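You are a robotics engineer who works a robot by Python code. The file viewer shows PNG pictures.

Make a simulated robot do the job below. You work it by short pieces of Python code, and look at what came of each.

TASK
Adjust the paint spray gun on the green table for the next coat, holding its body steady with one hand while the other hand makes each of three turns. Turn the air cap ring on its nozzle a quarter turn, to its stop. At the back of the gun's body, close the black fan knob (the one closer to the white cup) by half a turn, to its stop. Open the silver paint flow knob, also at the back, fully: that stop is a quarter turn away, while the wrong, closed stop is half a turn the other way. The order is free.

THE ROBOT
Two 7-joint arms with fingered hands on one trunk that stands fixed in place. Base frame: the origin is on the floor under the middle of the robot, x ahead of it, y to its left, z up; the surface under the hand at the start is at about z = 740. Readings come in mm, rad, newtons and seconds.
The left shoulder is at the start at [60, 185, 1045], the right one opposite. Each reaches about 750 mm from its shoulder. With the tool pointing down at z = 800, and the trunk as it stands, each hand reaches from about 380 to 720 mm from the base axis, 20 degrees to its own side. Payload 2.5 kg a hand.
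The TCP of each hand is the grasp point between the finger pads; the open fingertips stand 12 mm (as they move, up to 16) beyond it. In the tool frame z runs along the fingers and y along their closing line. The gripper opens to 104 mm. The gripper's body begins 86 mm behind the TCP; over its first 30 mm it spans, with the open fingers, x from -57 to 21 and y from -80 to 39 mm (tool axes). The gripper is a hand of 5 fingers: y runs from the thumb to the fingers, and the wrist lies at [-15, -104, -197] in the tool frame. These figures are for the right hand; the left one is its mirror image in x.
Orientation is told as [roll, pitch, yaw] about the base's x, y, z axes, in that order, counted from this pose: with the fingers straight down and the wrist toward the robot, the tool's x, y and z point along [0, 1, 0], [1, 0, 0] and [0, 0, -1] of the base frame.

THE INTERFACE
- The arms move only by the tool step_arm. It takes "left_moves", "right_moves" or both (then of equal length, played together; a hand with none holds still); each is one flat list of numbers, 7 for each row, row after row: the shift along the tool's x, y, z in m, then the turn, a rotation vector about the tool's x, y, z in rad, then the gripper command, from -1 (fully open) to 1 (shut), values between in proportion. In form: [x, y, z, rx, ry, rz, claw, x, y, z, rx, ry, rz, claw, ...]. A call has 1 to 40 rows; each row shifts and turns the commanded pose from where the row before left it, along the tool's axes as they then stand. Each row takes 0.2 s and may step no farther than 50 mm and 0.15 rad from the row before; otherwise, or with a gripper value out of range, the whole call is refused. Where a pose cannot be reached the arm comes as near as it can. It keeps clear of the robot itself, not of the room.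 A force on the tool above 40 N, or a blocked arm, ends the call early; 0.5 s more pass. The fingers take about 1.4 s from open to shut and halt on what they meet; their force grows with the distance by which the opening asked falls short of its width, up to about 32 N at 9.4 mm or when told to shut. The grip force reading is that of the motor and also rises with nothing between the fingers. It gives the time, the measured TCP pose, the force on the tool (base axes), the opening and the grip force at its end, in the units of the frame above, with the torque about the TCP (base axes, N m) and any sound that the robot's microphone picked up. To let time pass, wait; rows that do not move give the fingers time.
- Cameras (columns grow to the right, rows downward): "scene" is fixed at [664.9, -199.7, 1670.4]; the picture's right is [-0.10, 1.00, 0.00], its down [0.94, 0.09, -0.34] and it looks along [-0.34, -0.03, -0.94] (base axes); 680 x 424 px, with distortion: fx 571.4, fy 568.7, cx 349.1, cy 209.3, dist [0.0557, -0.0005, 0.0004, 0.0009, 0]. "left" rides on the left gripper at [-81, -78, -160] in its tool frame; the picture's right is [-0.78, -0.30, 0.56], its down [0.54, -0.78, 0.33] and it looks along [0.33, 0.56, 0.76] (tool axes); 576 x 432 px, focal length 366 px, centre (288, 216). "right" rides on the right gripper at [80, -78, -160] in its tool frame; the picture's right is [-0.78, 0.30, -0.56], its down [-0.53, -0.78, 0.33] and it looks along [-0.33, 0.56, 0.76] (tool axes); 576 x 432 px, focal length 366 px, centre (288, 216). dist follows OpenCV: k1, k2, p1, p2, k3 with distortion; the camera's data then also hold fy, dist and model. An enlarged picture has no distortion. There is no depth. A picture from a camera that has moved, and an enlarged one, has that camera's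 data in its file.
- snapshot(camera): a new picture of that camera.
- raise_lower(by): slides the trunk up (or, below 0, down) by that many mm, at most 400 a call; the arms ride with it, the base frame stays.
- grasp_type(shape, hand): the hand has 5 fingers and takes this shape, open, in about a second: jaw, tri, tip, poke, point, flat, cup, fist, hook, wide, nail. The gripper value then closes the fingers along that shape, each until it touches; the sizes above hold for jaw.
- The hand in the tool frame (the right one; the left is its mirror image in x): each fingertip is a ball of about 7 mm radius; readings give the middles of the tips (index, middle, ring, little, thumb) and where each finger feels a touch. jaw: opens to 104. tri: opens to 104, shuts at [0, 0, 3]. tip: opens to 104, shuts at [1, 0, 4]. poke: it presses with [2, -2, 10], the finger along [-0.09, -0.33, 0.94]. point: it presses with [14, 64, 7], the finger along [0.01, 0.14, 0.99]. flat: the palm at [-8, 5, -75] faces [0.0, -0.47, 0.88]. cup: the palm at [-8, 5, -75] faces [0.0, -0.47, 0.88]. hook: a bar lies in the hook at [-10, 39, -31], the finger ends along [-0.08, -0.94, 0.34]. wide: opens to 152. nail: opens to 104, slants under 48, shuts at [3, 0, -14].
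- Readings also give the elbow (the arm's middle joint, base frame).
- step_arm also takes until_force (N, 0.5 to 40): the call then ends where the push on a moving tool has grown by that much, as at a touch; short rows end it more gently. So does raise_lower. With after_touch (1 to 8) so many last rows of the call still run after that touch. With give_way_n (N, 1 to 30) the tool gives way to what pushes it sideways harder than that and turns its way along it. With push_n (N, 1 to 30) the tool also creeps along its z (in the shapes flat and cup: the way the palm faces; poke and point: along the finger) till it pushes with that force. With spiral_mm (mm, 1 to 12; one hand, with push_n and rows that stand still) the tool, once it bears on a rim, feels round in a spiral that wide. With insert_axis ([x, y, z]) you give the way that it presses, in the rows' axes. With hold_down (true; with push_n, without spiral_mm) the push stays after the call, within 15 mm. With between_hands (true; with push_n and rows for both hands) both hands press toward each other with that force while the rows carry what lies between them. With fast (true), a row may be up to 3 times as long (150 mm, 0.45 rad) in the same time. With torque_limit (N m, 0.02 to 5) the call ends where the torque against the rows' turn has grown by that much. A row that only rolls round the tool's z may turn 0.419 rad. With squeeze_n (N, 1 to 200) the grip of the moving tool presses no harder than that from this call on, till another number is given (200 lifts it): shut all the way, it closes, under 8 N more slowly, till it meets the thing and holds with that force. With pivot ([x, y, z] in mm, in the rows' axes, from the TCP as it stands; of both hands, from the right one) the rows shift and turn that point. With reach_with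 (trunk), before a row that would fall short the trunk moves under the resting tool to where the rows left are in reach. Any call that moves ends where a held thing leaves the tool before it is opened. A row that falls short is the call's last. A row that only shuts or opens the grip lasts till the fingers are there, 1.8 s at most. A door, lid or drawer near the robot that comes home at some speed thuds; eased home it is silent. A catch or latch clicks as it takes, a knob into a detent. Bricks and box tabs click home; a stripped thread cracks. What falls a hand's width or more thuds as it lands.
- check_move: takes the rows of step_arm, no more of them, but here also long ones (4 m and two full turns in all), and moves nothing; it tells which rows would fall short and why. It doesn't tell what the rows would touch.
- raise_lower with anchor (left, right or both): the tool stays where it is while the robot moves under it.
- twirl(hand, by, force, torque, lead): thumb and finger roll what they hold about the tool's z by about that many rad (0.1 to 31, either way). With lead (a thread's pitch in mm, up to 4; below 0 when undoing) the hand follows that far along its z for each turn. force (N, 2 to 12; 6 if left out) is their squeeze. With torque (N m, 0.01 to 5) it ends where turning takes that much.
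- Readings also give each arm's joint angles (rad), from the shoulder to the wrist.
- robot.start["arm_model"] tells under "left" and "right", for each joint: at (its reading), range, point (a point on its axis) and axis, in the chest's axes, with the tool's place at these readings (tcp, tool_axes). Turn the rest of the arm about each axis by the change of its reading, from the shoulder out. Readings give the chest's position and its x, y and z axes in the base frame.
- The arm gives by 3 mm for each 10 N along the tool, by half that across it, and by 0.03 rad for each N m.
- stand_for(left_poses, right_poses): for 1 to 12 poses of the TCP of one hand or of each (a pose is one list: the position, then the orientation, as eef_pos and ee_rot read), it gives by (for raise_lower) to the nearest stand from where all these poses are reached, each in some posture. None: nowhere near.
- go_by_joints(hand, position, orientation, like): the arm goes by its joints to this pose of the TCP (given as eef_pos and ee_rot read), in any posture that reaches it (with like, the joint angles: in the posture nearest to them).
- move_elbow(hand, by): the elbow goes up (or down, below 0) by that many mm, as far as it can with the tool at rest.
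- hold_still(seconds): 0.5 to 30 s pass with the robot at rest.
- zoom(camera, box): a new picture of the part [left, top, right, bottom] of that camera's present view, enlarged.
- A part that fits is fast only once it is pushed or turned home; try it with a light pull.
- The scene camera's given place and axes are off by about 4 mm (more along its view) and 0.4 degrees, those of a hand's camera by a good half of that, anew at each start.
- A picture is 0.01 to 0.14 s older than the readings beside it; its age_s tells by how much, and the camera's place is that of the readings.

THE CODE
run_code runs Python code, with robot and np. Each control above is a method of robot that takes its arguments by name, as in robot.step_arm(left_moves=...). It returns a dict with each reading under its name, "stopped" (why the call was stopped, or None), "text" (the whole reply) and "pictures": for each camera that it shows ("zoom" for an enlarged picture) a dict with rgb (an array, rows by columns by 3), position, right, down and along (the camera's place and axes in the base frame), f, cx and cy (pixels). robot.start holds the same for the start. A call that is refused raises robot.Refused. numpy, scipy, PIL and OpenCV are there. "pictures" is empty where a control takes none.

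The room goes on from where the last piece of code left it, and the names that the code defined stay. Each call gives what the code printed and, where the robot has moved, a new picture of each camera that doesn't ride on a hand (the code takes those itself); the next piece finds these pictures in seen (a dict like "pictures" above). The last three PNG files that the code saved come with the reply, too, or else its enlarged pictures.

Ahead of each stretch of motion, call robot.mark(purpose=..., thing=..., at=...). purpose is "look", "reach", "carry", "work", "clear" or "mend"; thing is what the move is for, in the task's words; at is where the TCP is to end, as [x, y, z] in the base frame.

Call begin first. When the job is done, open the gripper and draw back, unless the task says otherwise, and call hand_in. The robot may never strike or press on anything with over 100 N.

Request:
begin()

```text
The code runs in /workdir/runs/start0.
t: 0.0
left_eef_pos: [528.9, 24.8, 979.1]
left_ee_rot: [0.0, 0.002, 0.002]
left_wrist_force: [0.2, -0.3, 0.0]
left_torque: [0.02, -0.01, 0.01]
left_gripper_width: 103.3
left_finger_force: 0.1
left_shape: jaw
left_fingertips: [[-6.5, 58.3, 2.9], [10.9, 58.8, 3.8], [28.0, 60.9, -0.6], [42.9, 56.7, -19.5], [-0.2, -59.1, 1.2]]
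left_joint angles: [1.754, 0.353, -1.328, 1.508, 1.133, -1.609, 1.096]
left_elbow: [316.6, 260.0, 1096.8]
right_eef_pos: [334.4, -409.1, 1000.6]
right_ee_rot: [-0.001, 0.002, 0.001]
right_wrist_force: [-0.8, 0.5, 0.6]
right_torque: [0.03, -0.02, 0.02]
right_gripper_width: 103.4
right_finger_force: 0.0
right_shape: jaw
right_fingertips: [[6.4, 58.0, 2.8], [-10.1, 58.9, 4.0], [-28.1, 59.2, -0.8], [-43.6, 57.0, -19.0], [0.3, -59.3, 2.4]]
right_joint angles: [0.094, 1.318, 0.82, 1.946, 1.456, -1.88, 0.194]
right_elbow: [78.8, -448.8, 992.8]
trunk travel left (down, up): [-600.0, 250.0]
chest position: [3.5, -1.9, 1045.3]
chest axes: [[1.0, 0.0002, -0.0033], [-0.0002, 1.0, 0.0018], [0.0033, -0.0018, 1.0]]
at 0 s; pictures: scene
```

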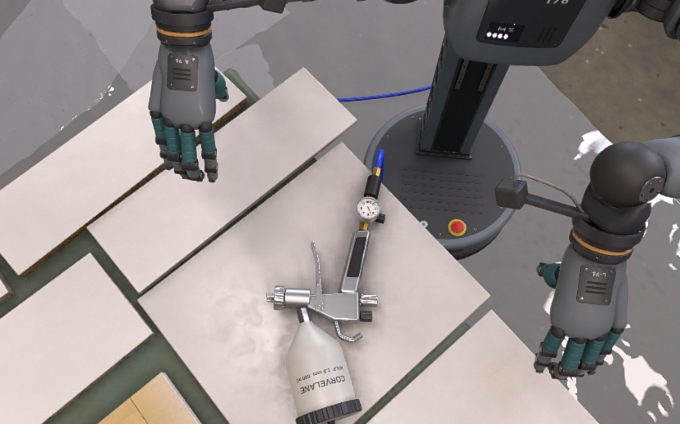

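```python
from PIL import Image
import json
print(robot.start.keys())
for k,v in robot.start.items():
    if k not in('pictures','text'): print(k, v)
p=robot.start['pictures']['scene']
print({k:v for k,v in p.items() if k!='rgb'})
z1=robot.zoom(camera='scene',box=[240,130,440,424])
z2=robot.zoom(camera='scene',box=[255,265,395,355])
for z in (z1,z2):
    q=z['pictures']['zoom']; print(q['rgb'].shape,{k:v for k,v in q.items() if k!='rgb'})
```

```text
dict_keys(['stopped', 'text', 't', 'left_eef_pos', 'left_ee_rot', 'left_wrist_force', 'left_torque', 'left_gripper_width', 'left_finger_force', 'left_shape', 'left_fingertips', 'left_joint angles', 'left_elbow', 'right_eef_pos', 'right_ee_rot', 'right_wrist_force', 'right_torque', 'right_gripper_width', 'right_finger_force', 'right_shape', 'right_fingertips', 'right_joint angles', 'right_elbow', 'trunk travel left (down, up)', 'chest position', 'chest axes', 'pictures', 'arm_model'])
stopped None
t 0.0
left_eef_pos [528.9, 24.8, 979.1]
left_ee_rot [0.0, 0.002, 0.002]
left_wrist_force [0.2, -0.3, 0.0]
left_torque [0.02, -0.01, 0.01]
left_gripper_width 103.3
left_finger_force 0.1
left_shape jaw
left_fingertips [[-6.5, 58.3, 2.9], [10.9, 58.8, 3.8], [28.0, 60.9, -0.6], [42.9, 56.7, -19.5], [-0.2, -59.1, 1.2]]
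left_joint angles [1.754, 0.353, -1.328, 1.508, 1.133, -1.609, 1.096]
left_elbow [316.6, 260.0, 1096.8]
right_eef_pos [334.4, -409.1, 1000.6]
right_ee_rot [-0.001, 0.002, 0.001]
right_wrist_force [-0.8, 0.5, 0.6]
right_torque [0.03, -0.02, 0.02]
right_gripper_width 103.4
right_finger_force 0.0
right_shape jaw
right_fingertips [[6.4, 58.0, 2.8], [-10.1, 58.9, 4.0], [-28.1, 59.2, -0.8], [-43.6, 57.0, -19.0], [0.3, -59.3, 2.4]]
right_joint angles [0.094, 1.318, 0.82, 1.946, 1.456, -1.88, 0.194]
right_elbow [78.8, -448.8, 992.8]
trunk travel left (down, up) [-600.0, 250.0]
chest position [3.5, -1.9, 1045.3]
chest axes [[1.0, 0.0002, -0.0033], [-0.0002, 1.0, 0.0018], [0.0033, -0.0018, 1.0]]
arm_model {'left': {'at': [1.75336, 0.35203, -1.32785, 1.50831, 1.1322, -1.60937, 1.09554], 'range': [[-1.15192, 2.96706], [-0.40143, 2.56563], [-2.56563, 2.56563], [0.03491, 2.51327], [-2.86234, 2.86234], [-2.00713, 2.00713], [-3.00197, 3.00197]], 'point': [[56.6, 126.7, -0.1], [56.6, 186.9, -0.2], [131.3, 214.9, 13.8], [311.3, 261.9, 52.5], [357.2, 197.5, 80.9], [416.5, 43.7, 134.7], [449.8, 43.6, 90.9]], 'axis': [[0.0, -1.0, 0.0018], [-0.1848, 0.0018, 0.9828], [-0.9225, -0.3451, -0.1729], [0.2609, -0.2276, -0.9382], [-0.3414, 0.8872, -0.3102], [-0.7067, -0.4599, -0.5376], [-0.6061, 0.0015, 0.7954]], 'slides': [False, False, False, False, False, False, False], 'tcp': [522.0, 28.2, -62.0], 'tool_axes': [[-0.0013, 1.0, -0.0028], [1.0, 0.0013, 0.0054], [0.0054, -0.0028, -1.0]]}, 'right': {'at': [0.0939, 1.31703, 0.8203, 1.94587, 1.45473, -1.88042, 0.19338], 'range': [[-1.15192, 2.96706], [-0.40143, 2.56563], [-2.56563, 2.56563], [0.03491, 2.51327], [-2.86234, 2.86234], [-2.00713, 2.00713], [-3.00197, 3.00197]], 'point': [[56.6, -122.9, 0.4], [56.6, -183.1, 0.5], [58.5, -261.5, -19.6], [75.3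, -448.2, -51.1], [125.9, -452.4, 15.9], [222.7, -420.3, 156.1], [256.1, -420.4, 112.4]], 'axis': [[0.0, -1.0, 0.0018], [-0.9953, -0.0002, -0.097], [0.0243, -0.9684, -0.2481], [-0.792, -0.1701, 0.5864], [0.5588, 0.1853, 0.8084], [0.1529, -0.981, 0.1192], [0.6061, -0.0022, -0.7953]], 'slides': [False, False, False, False, False, False, False], 'tcp': [328.3, -405.9, -40.6], 'tool_axes': [[-0.0001, 1.0, -0.0029], [1.0, 0.0001, 0.0054], [0.0054, -0.0029, -1.0]]}}
{'position': array([ 664.9, -199.7, 1670.4]), 'right': array([-0.0969,  0.9953,  0.    ]), 'down': array([ 0.9363,  0.0912, -0.3392]), 'along': array([-0.3376, -0.0329, -0.9407]), 'f': 571.4, 'cx': 349.1, 'cy': 209.3, 'fy': 568.7, 'dist': array([ 0.0557, -0.0005,  0.0004,  0.0009,  0.    ]), 'model': 'radial', 'age_s': 0.081}
(423, 680, 3) {'position': array([ 664.9, -199.7, 1670.4]), 'right': array([-0.0969,  0.9953,  0.    ]), 'down': array([ 0.9363,  0.0912, -0.3392]), 'along': array([-0.3376, -0.0329, -0.9407]), 'f': 824.2, 'cx': 353.1, 'cy': 114.7, 'age_s': 0.081}
(423, 680, 3) {'position': array([ 664.9, -199.7, 1670.4]), 'right': array([-0.0969,  0.9953,  0.    ]), 'down': array([ 0.9363,  0.0912, -0.3392]), 'along': array([-0.3376, -0.0329, -0.9407]), 'f': 2689.4, 'cx': 453.3, 'cy': -263.1, 'age_s': 0.081}
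at 0 s; pictures: 002_zoom.png, 003_zoom.png
```

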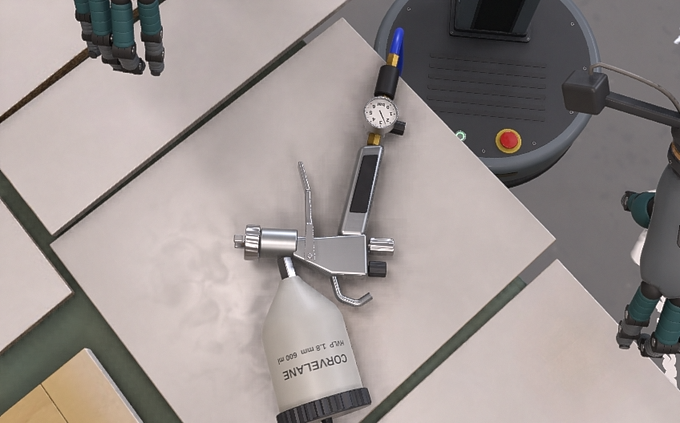

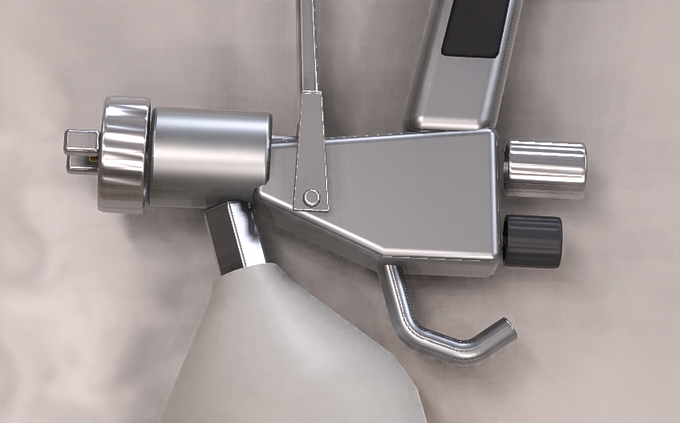

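```python
import cv2
P={}
for c in ('left','right'):
    r=robot.snapshot(camera=c); P[c+'0']=r['pictures'][c]
    print({k:v for k,v in P[c+'0'].items() if k!='rgb'})
    Image.fromarray(P[c+'0']['rgb']).resize((1152,864),Image.LANCZOS).save(f'{c}0.png')
P['z1']=z1['pictures']['zoom'];P['z2']=z2['pictures']['zoom']
Image.fromarray(robot.start['pictures']['scene']['rgb']).resize((1360,848),Image.LANCZOS).save('scene0.png')
```

```text
{'position': array([ 450.1,  -54.6, 1140.3]), 'right': array([-0.2963, -0.7761, -0.5567]), 'down': array([-0.7774,  0.5345, -0.3314]), 'along': array([ 0.5549,  0.3346, -0.7617]), 'f': 365.7, 'cx': 288.0, 'cy': 216.0, 'age_s': 0.023}
{'position': array([ 255.6, -329.7, 1162.5]), 'right': array([ 0.2975, -0.7756,  0.5567]), 'down': array([-0.7771, -0.5356, -0.3308]), 'along': array([ 0.5547, -0.3341, -0.762 ]), 'f': 365.7, 'cx': 288.0, 'cy': 216.0, 'age_s': 0.016}
at 0 s; pictures: left0.png, right0.png, scene0.png
```

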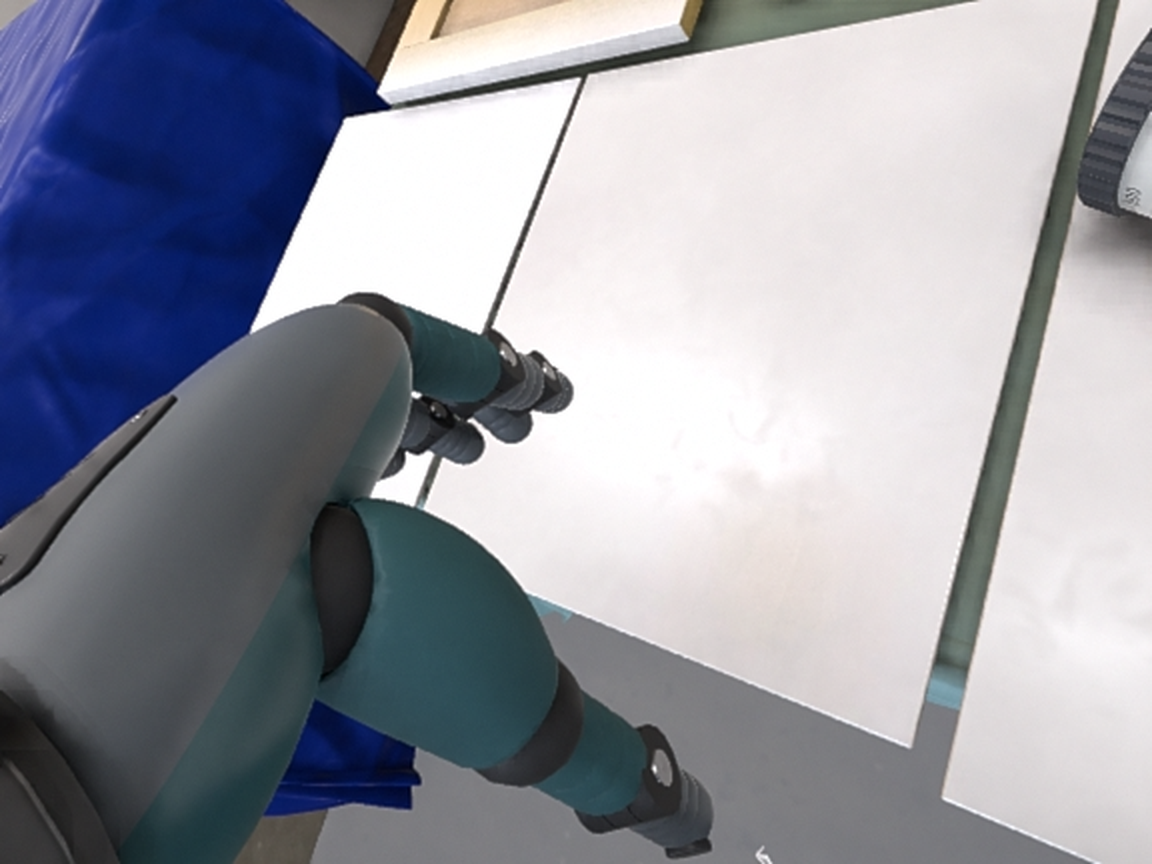

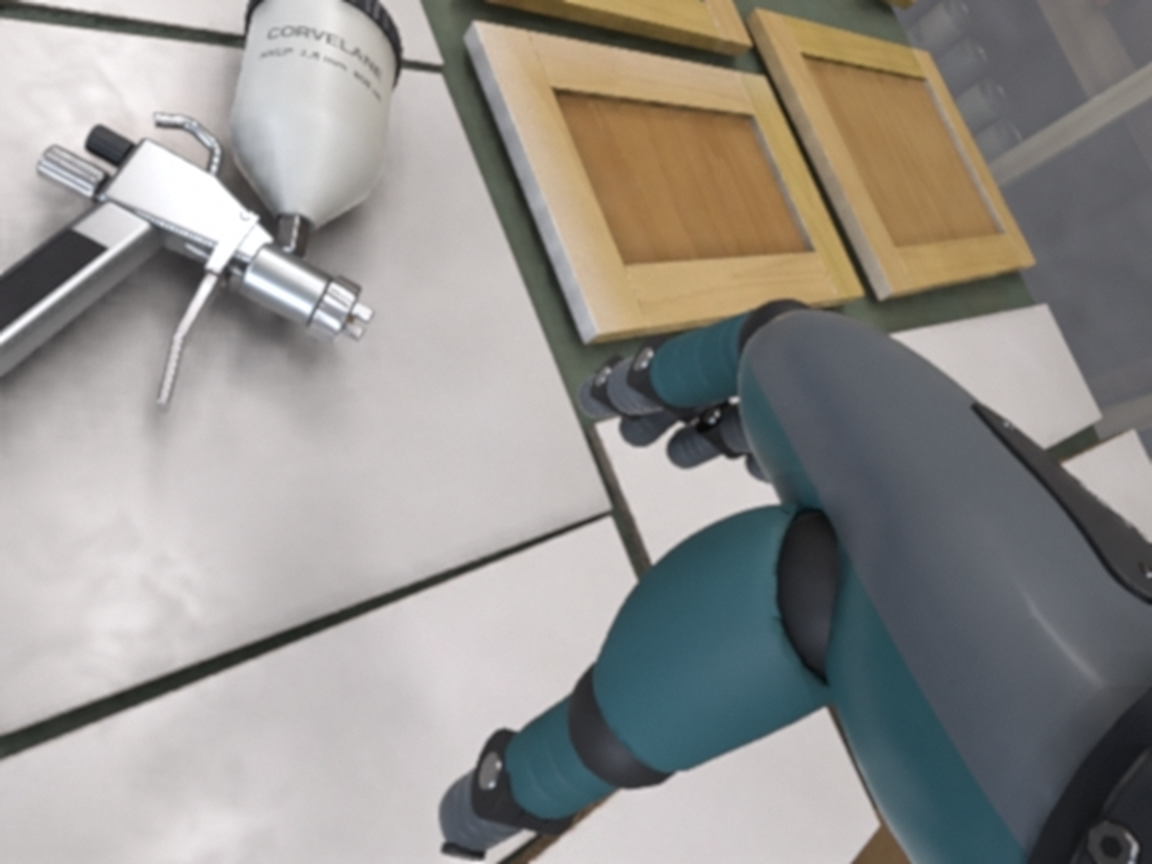

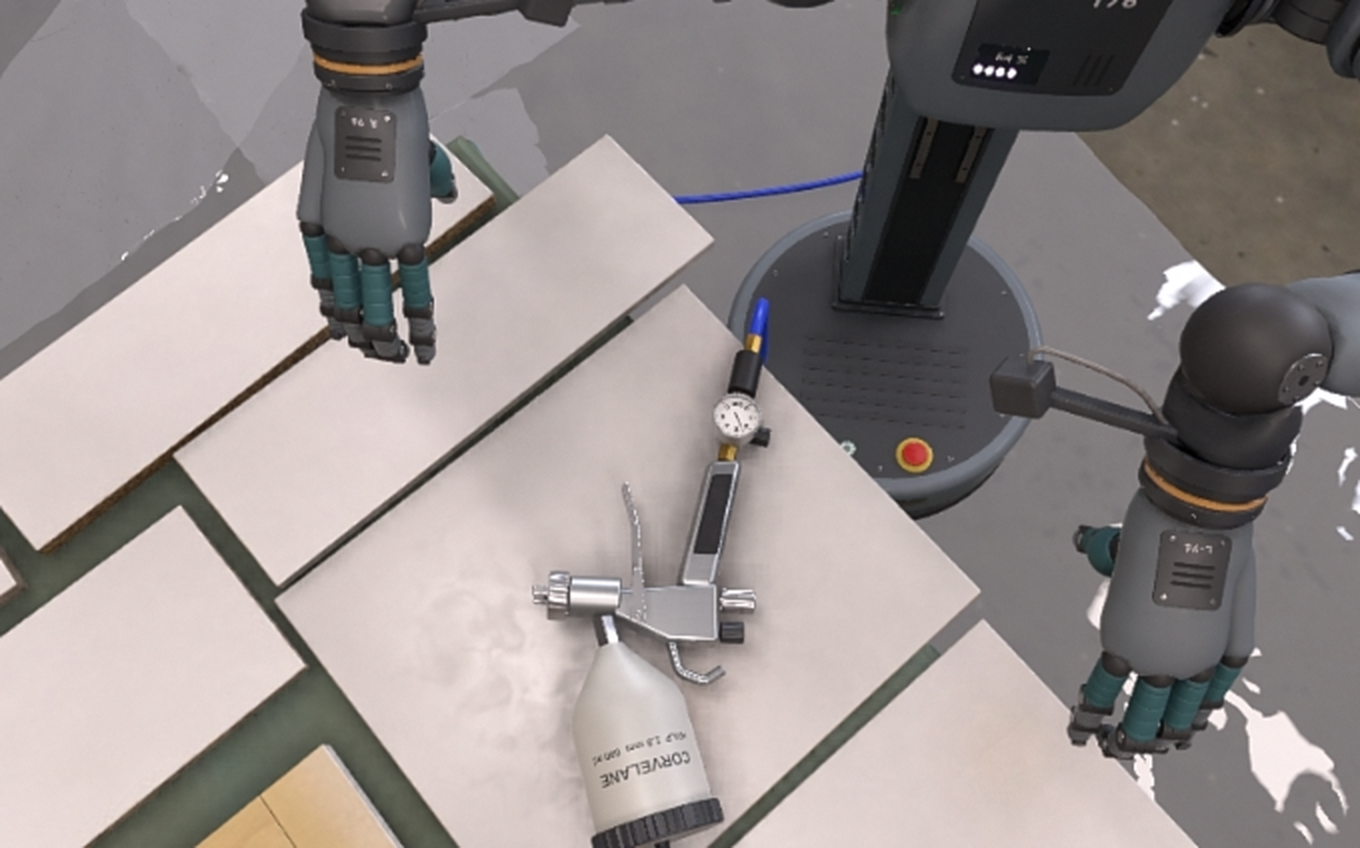

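```python
def zm(cam,box,name,scale=2):
    q=robot.zoom(camera=cam,box=box)['pictures']['zoom']; P[name]=q
    im=Image.fromarray(q['rgb']); im.resize((im.width*scale,im.height*scale),Image.LANCZOS).save(name+'.png')
    print(name,q['rgb'].shape,q['f'],q['cx'],q['cy'])
    return q
zm('right',[0,40,200,190],'r_a')
zm('right',[0,45,100,120],'r_b')
zm('right',[100,100,200,175],'r_c')
```

```text
r_a (432, 576, 3) 1053.2 829.4 506.9
r_b (432, 576, 3) 2106.4 1658.9 985.0
r_c (432, 576, 3) 2106.4 1082.9 668.2
at 0 s; pictures: r_a.png, r_b.png, r_c.png
```

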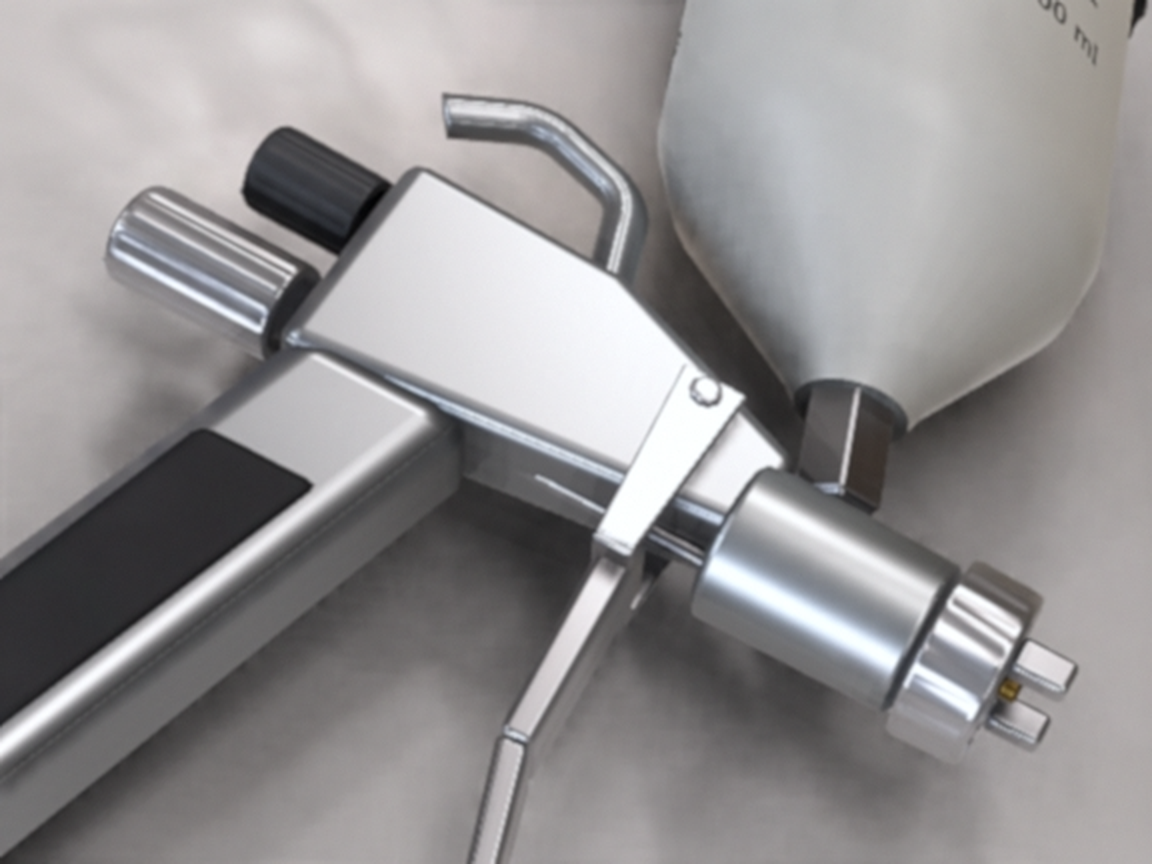

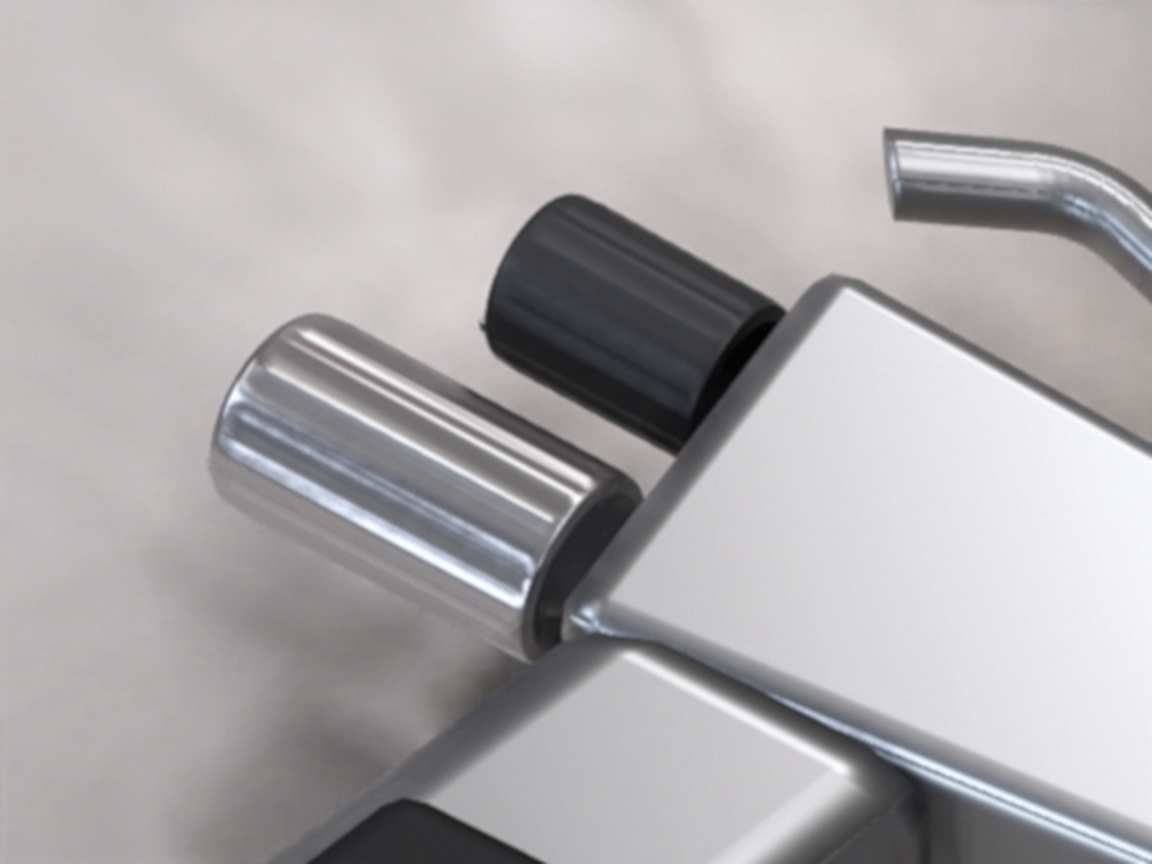

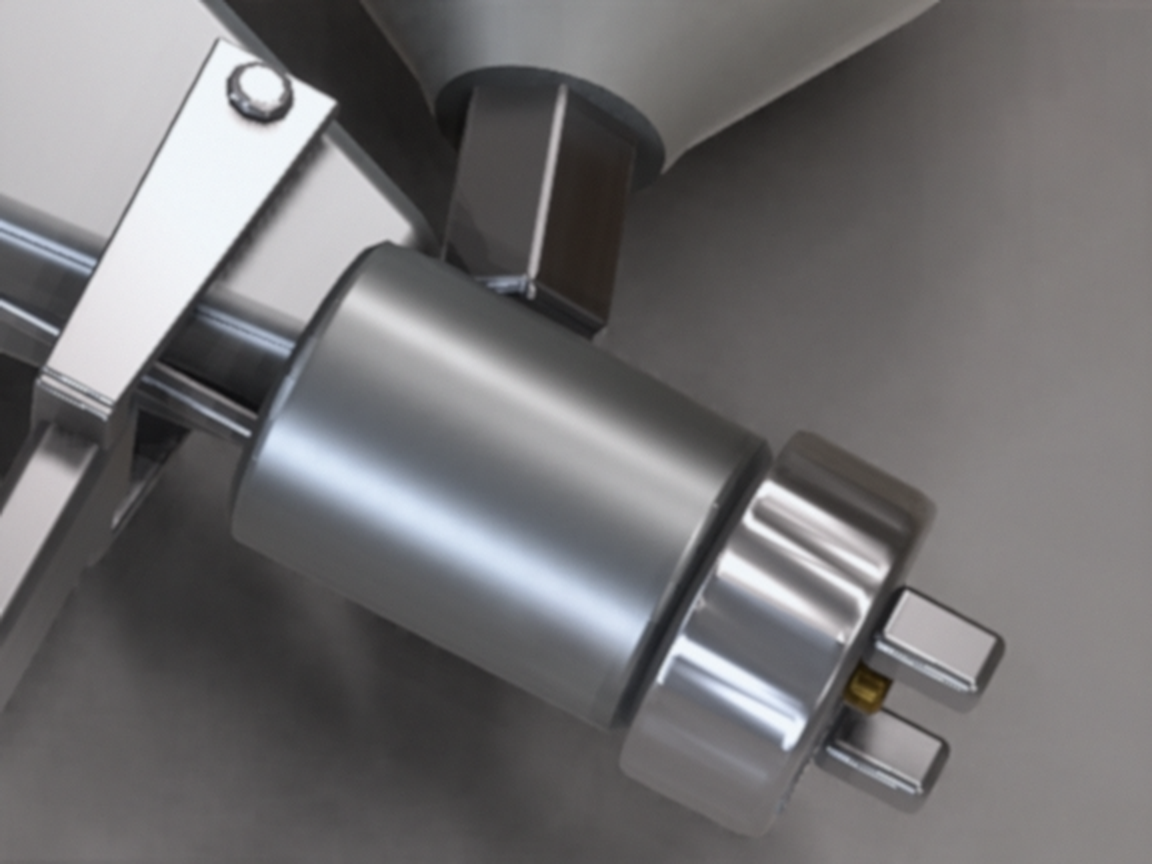

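```python
zm('scene',[240,265,353,335],'s_a')
zm('scene',[300,275,413,345],'s_b')
zm('scene',[290,140,450,300],'s_c')
```

```text
s_a (423, 680, 3) 3444.1 656.2 -336.1
s_b (423, 680, 3) 3444.1 295.7 -396.3
s_c (423, 680, 3) 1507.4 285.0 183.4
at 0 s; pictures: s_a.png, s_b.png, s_c.png
```

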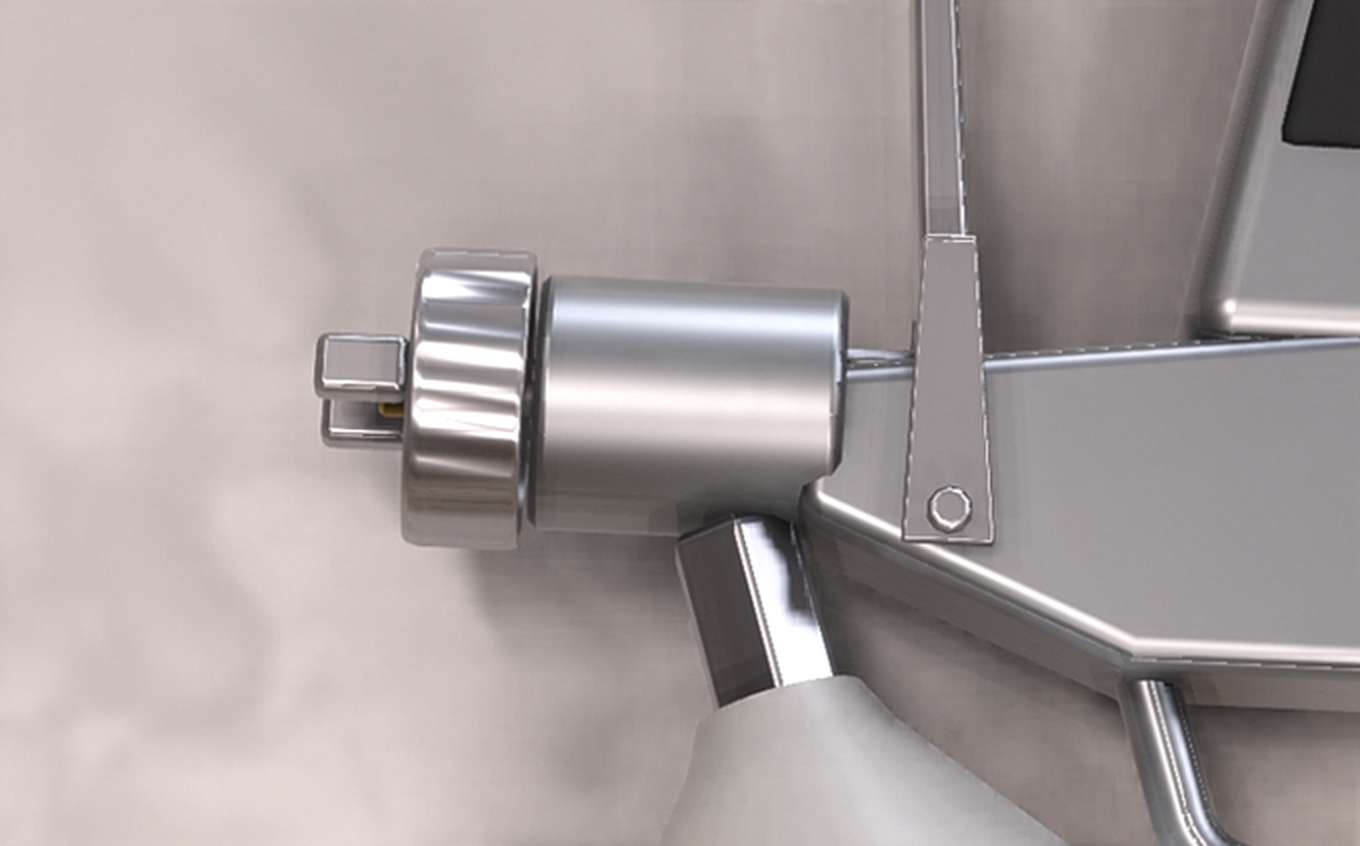

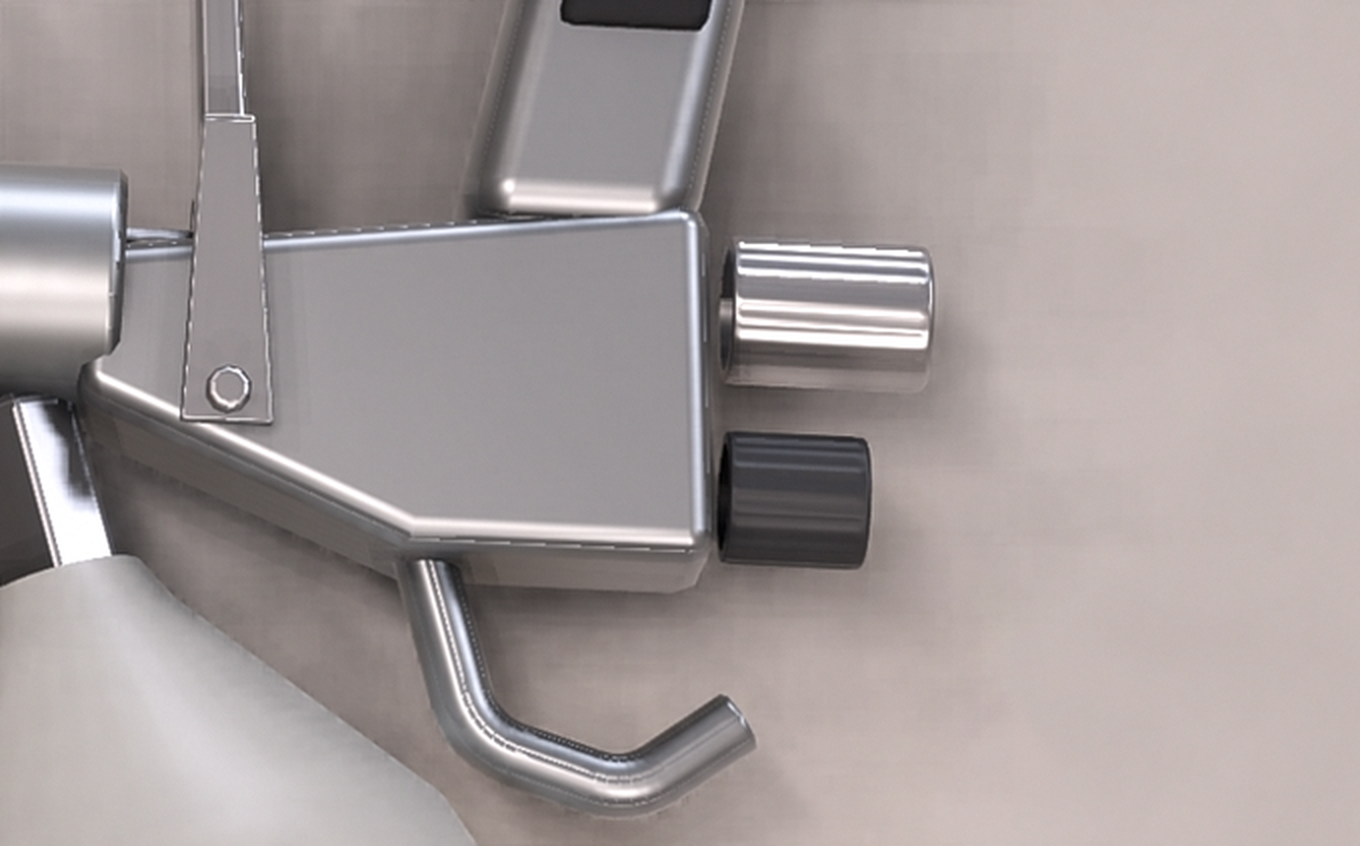

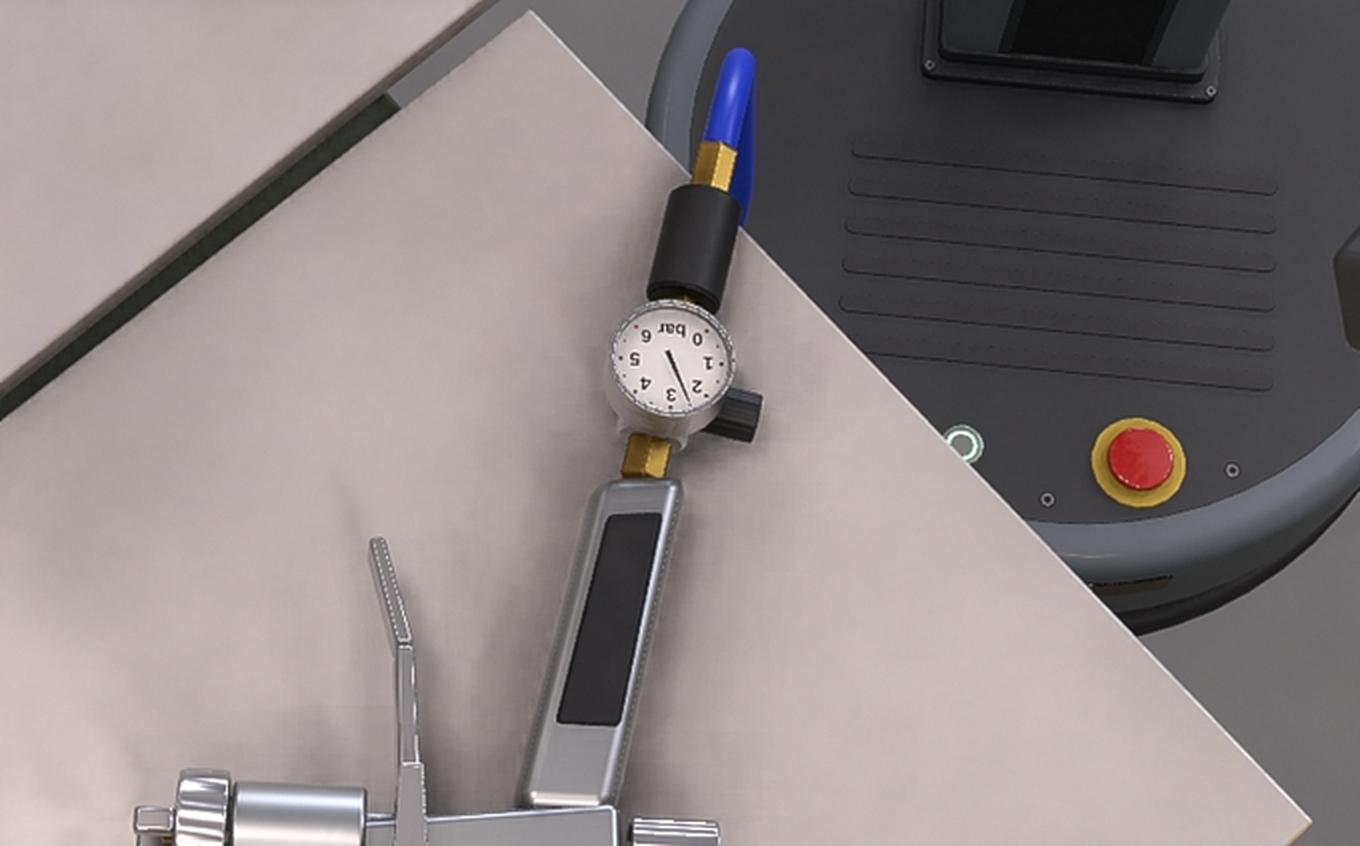

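```python
np.set_printoptions(precision=3,suppress=True,linewidth=160)
def ray(p,u,v,s=1):
    u=u/s; v=v/s
    if 'dist' in p:
        K=np.array([[p['f'],0,p['cx']],[0,p['fy'],p['cy']],[0,0,1]])
        x,y=cv2.undistortPoints(np.array([[[u,v]]],float),K,np.array(p['dist']))[0,0]
    else:
        x=(u-p['cx'])/p['f']; y=(v-p['cy'])/p['f']
    d=np.array(p['along'])+x*np.array(p['right'])+y*np.array(p['down'])
    return np.array(p['position'],float), d/np.linalg.norm(d)
def tri(*rays):
    A=np.zeros((3,3));b=np.zeros(3)
    for o,d in rays:
        M=np.eye(3)-np.outer(d,d);A+=M;b+=M@o
    X=np.linalg.solve(A,b)
    return X,[round(float(np.linalg.norm(np.cross(X-o,d))),1) for o,d in rays]
def atz(r,z):
    o,d=r; return o+d*(z-o[2])/d[2]
def proj(p,X,s=1):
    d=np.array(X,float)-p['position']; z=d@p['along']; x=d@p['right']/z; y=d@p['down']/z
    if 'dist' in p:
        k=p['dist'];r2=x*x+y*y;m=1+k[0]*r2+k[1]*r2*r2
        return np.array([p['f']*x*m+p['cx'],p['fy']*y*m+p['cy']])*s
    return np.array([p['f']*x+p['cx'],p['f']*y+p['cy']])*s
P['scene0']=robot.start['pictures']['scene']
pts={
'pivot':(('s_a',950,508),('r_c',260,88)),
'horn_up_tip':(('s_a',322,362),('r_c',985,662)),
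'horn_up_ctr':(('s_a',362,362),('r_c',942,638)),
'horn_low_ctr':(('s_a',366,412),('r_c',888,752)),
'body_back_top':(('s_b',692,533),('r_b',846,287)),
'body_back_bot':(('s_b',688,222),('r_b',597,602)),
'body_top_kink':(('s_b',412,522),('r_a',618,283)),
'hook_end':(('s_b',740,720),('r_b',890,173)),
'silver_end':(('s_b',928,320),('r_b',262,412)),
'black_end':(('s_b',865,503),('r_b',535,278)),
'handle_tl':(('s_b',507,190),('r_b',850,772)),
'handle_tr':(('s_b',660,195),('r_b',628,652)),
'trigger_tip':(('s_c',378,540),('right0',163,403)),
'board_corner':(('scene0',276,597),('right0',610,512)),
'board2_corner':(('scene0',306,667),('right0',595,424)),
}
G={}
for k,v in pts.items():
    X,e=tri(*[ray(P[n],u,w,2) for n,u,w in v]); G[k]=X; print(k,X,e)
print(tri(ray(P['scene0'],980,592,2),ray(P['left0'],944,798,2)))
print(tri(ray(P['scene0'],985,620,2),ray(P['left0'],911,747,2)))
```

```text
pivot [ 514.516 -260.193  798.067] [0.3, 0.3]
horn_up_tip [ 504.425 -342.321  801.053] [0.3, 0.3]
horn_up_ctr [ 503.941 -337.49   800.938] [0.5, 0.5]
horn_low_ctr [ 505.71  -339.967  775.55 ] [0.5, 0.5]
body_back_top [ 525.458 -199.685  789.099] [0.8, 0.8]
body_back_bot [ 484.83  -203.752  784.983] [0.9, 0.9]
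body_top_kink [ 528.095 -235.556  791.591] [0.4, 0.4]
hook_end [ 546.881 -191.438  779.042] [0.8, 0.8]
silver_end [ 491.466 -170.818  770.422] [1.5, 1.5]
black_end [ 516.968 -177.525  774.324] [1.0, 1.0]
handle_tl [ 483.315 -227.512  786.623] [0.9, 0.9]
handle_tr [ 481.886 -208.019  785.385] [0.6, 0.6]
trigger_tip [ 406.748 -284.386  777.576] [0.0, 0.0]
board_corner [ 518.224 -560.15   742.879] [2.2, 2.2]
board2_corner [ 572.077 -521.039  749.837] [1.8, 1.8]
(array([455.559,  16.967, 722.407]), [1.7, 1.7])
(array([479.818,  18.71 , 729.762]), [0.8, 0.8])
at 0 s; pictures: none, as the robot has not moved
```

```python
zm('scene',[480,130,680,400],'s_l')
zm('scene',[110,0,300,200],'s_r')
zm('scene',[250,300,420,424],'s_cup')
```

```text
s_l (423, 680, 3) 898.9 133.4 124.8
s_r (423, 680, 3) 1213.2 643.4 443.1
s_cup (423, 680, 3) 1966.0 388.3 -312.7
at 0 s; pictures: s_l.png, s_r.png, s_cup.png
```

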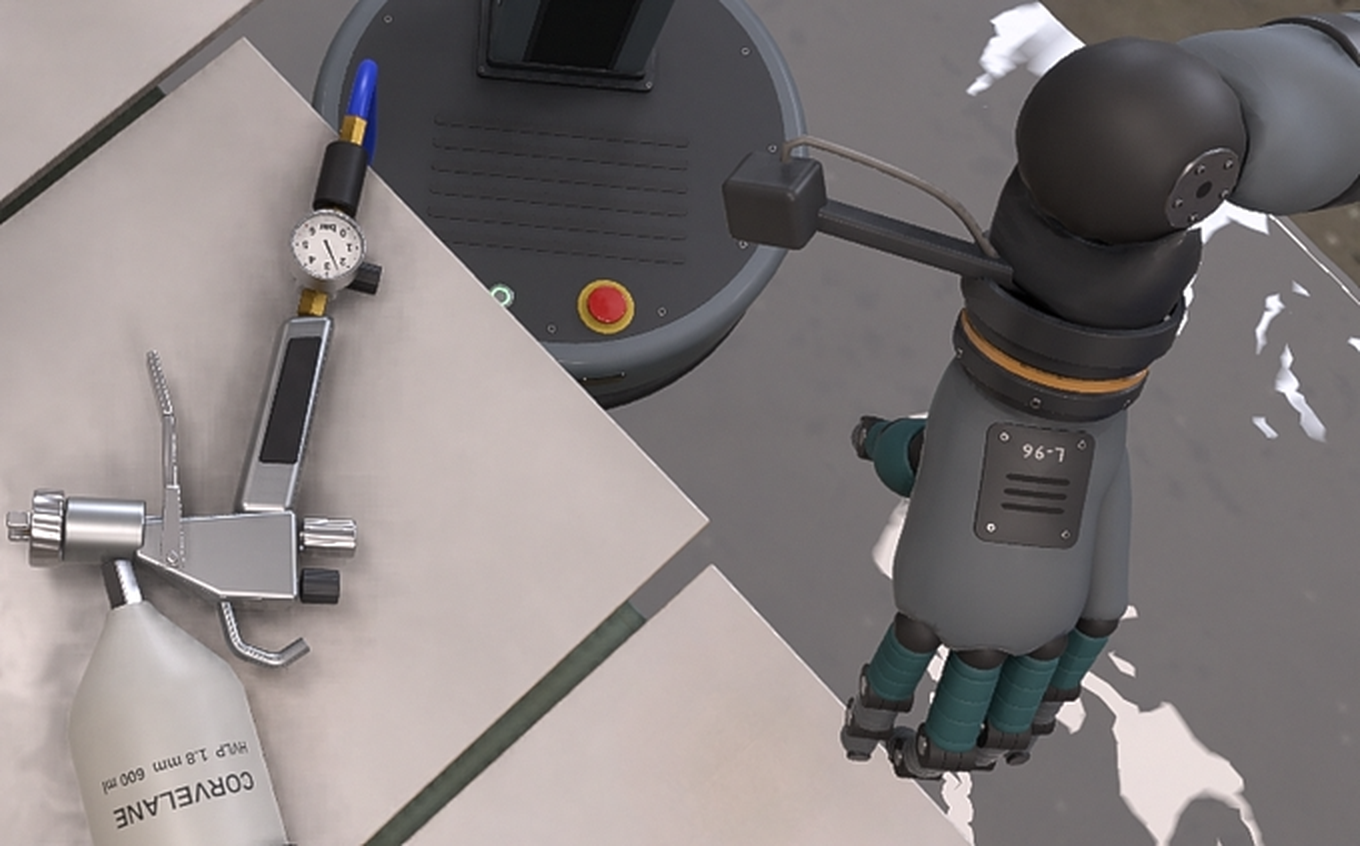

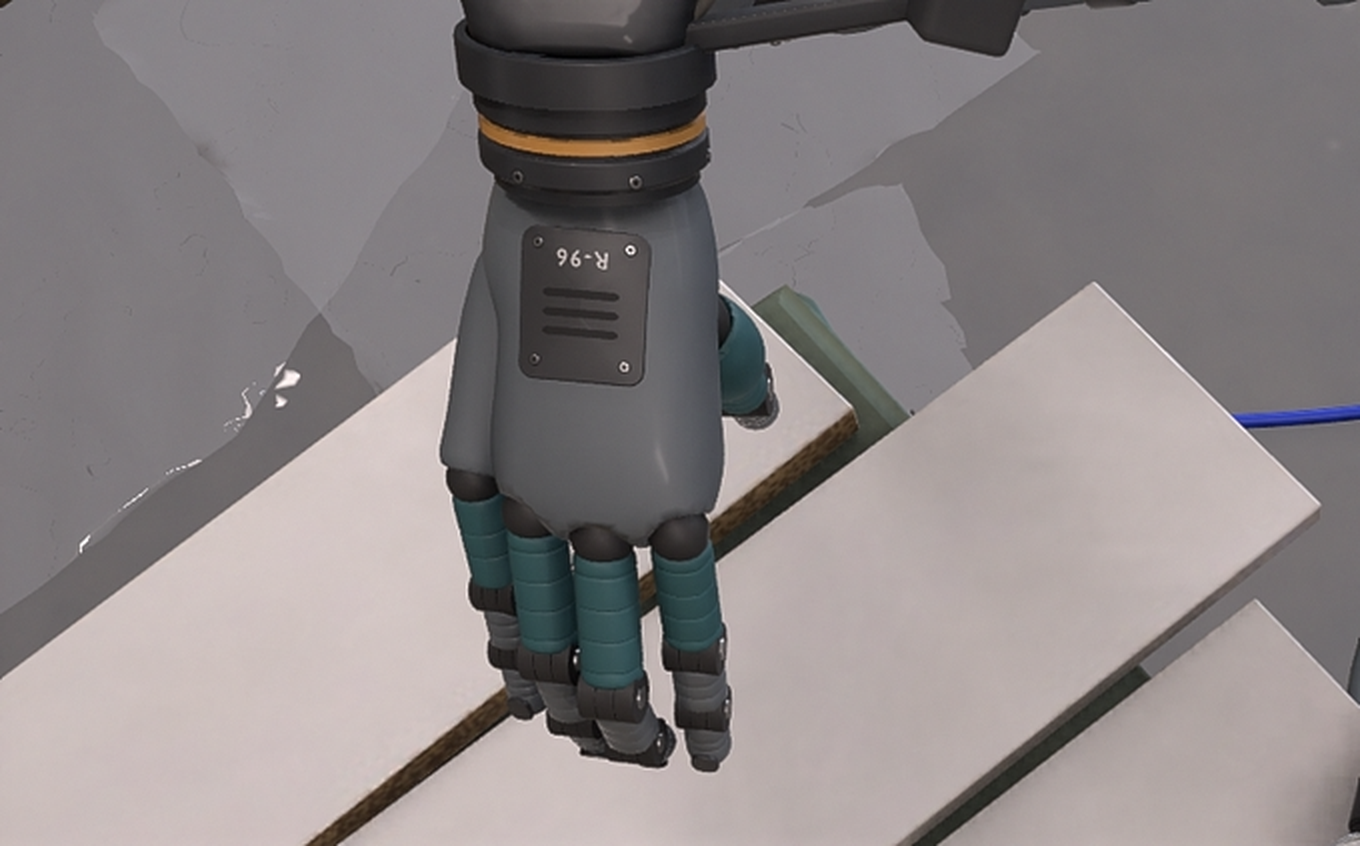

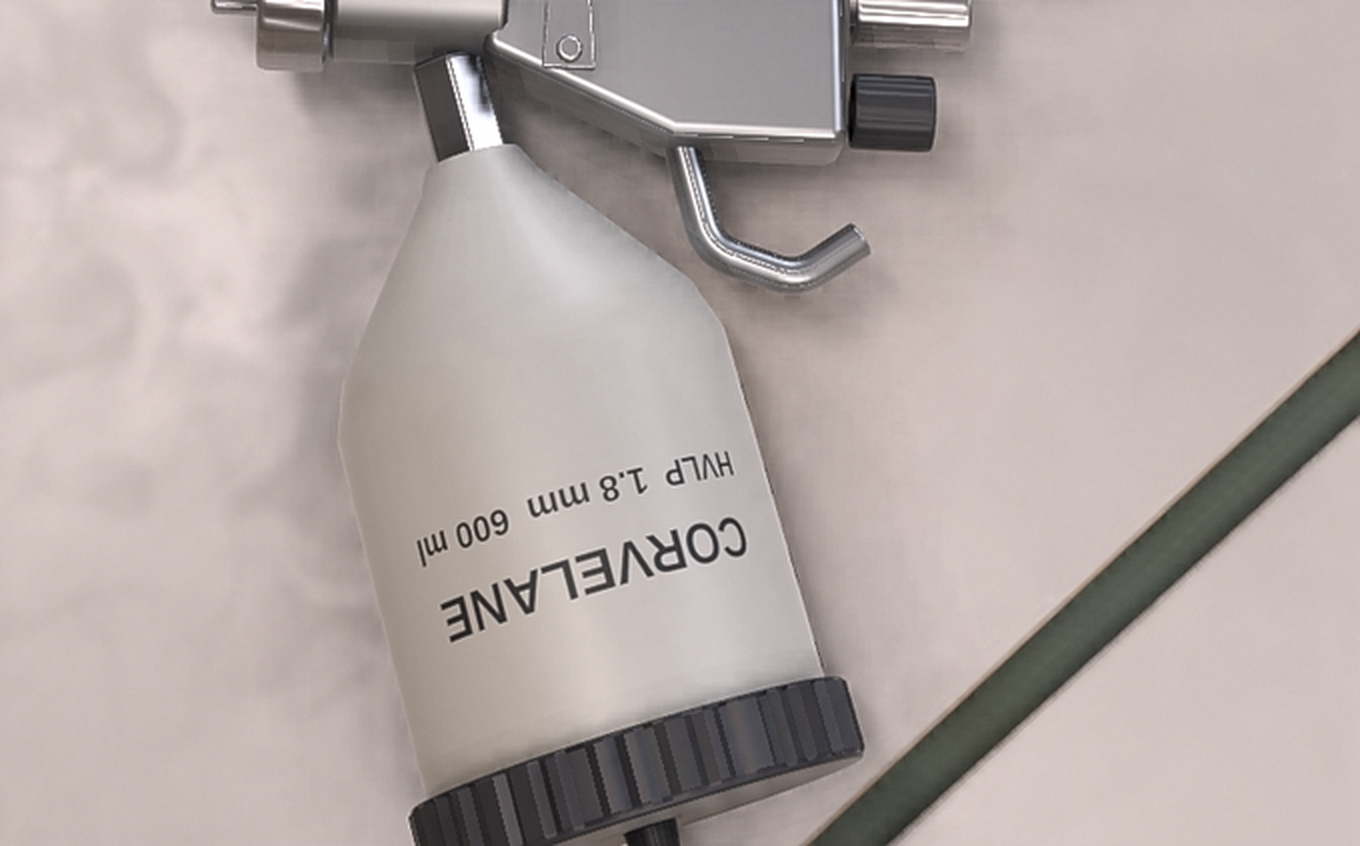

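```python
zm('scene',[100,260,213,345],'s_k1')
zm('right',[260,190,380,280],'r_k1')
zm('right',[100,0,260,120],'r_cup')
```

```text
s_k1 (423, 680, 3) 2842.0 1290.0 -250.7
r_k1 (432, 576, 3) 1755.3 134.4 124.8
r_cup (432, 576, 3) 1316.5 676.8 777.6
at 0 s; pictures: s_k1.png, r_k1.png, r_cup.png
```

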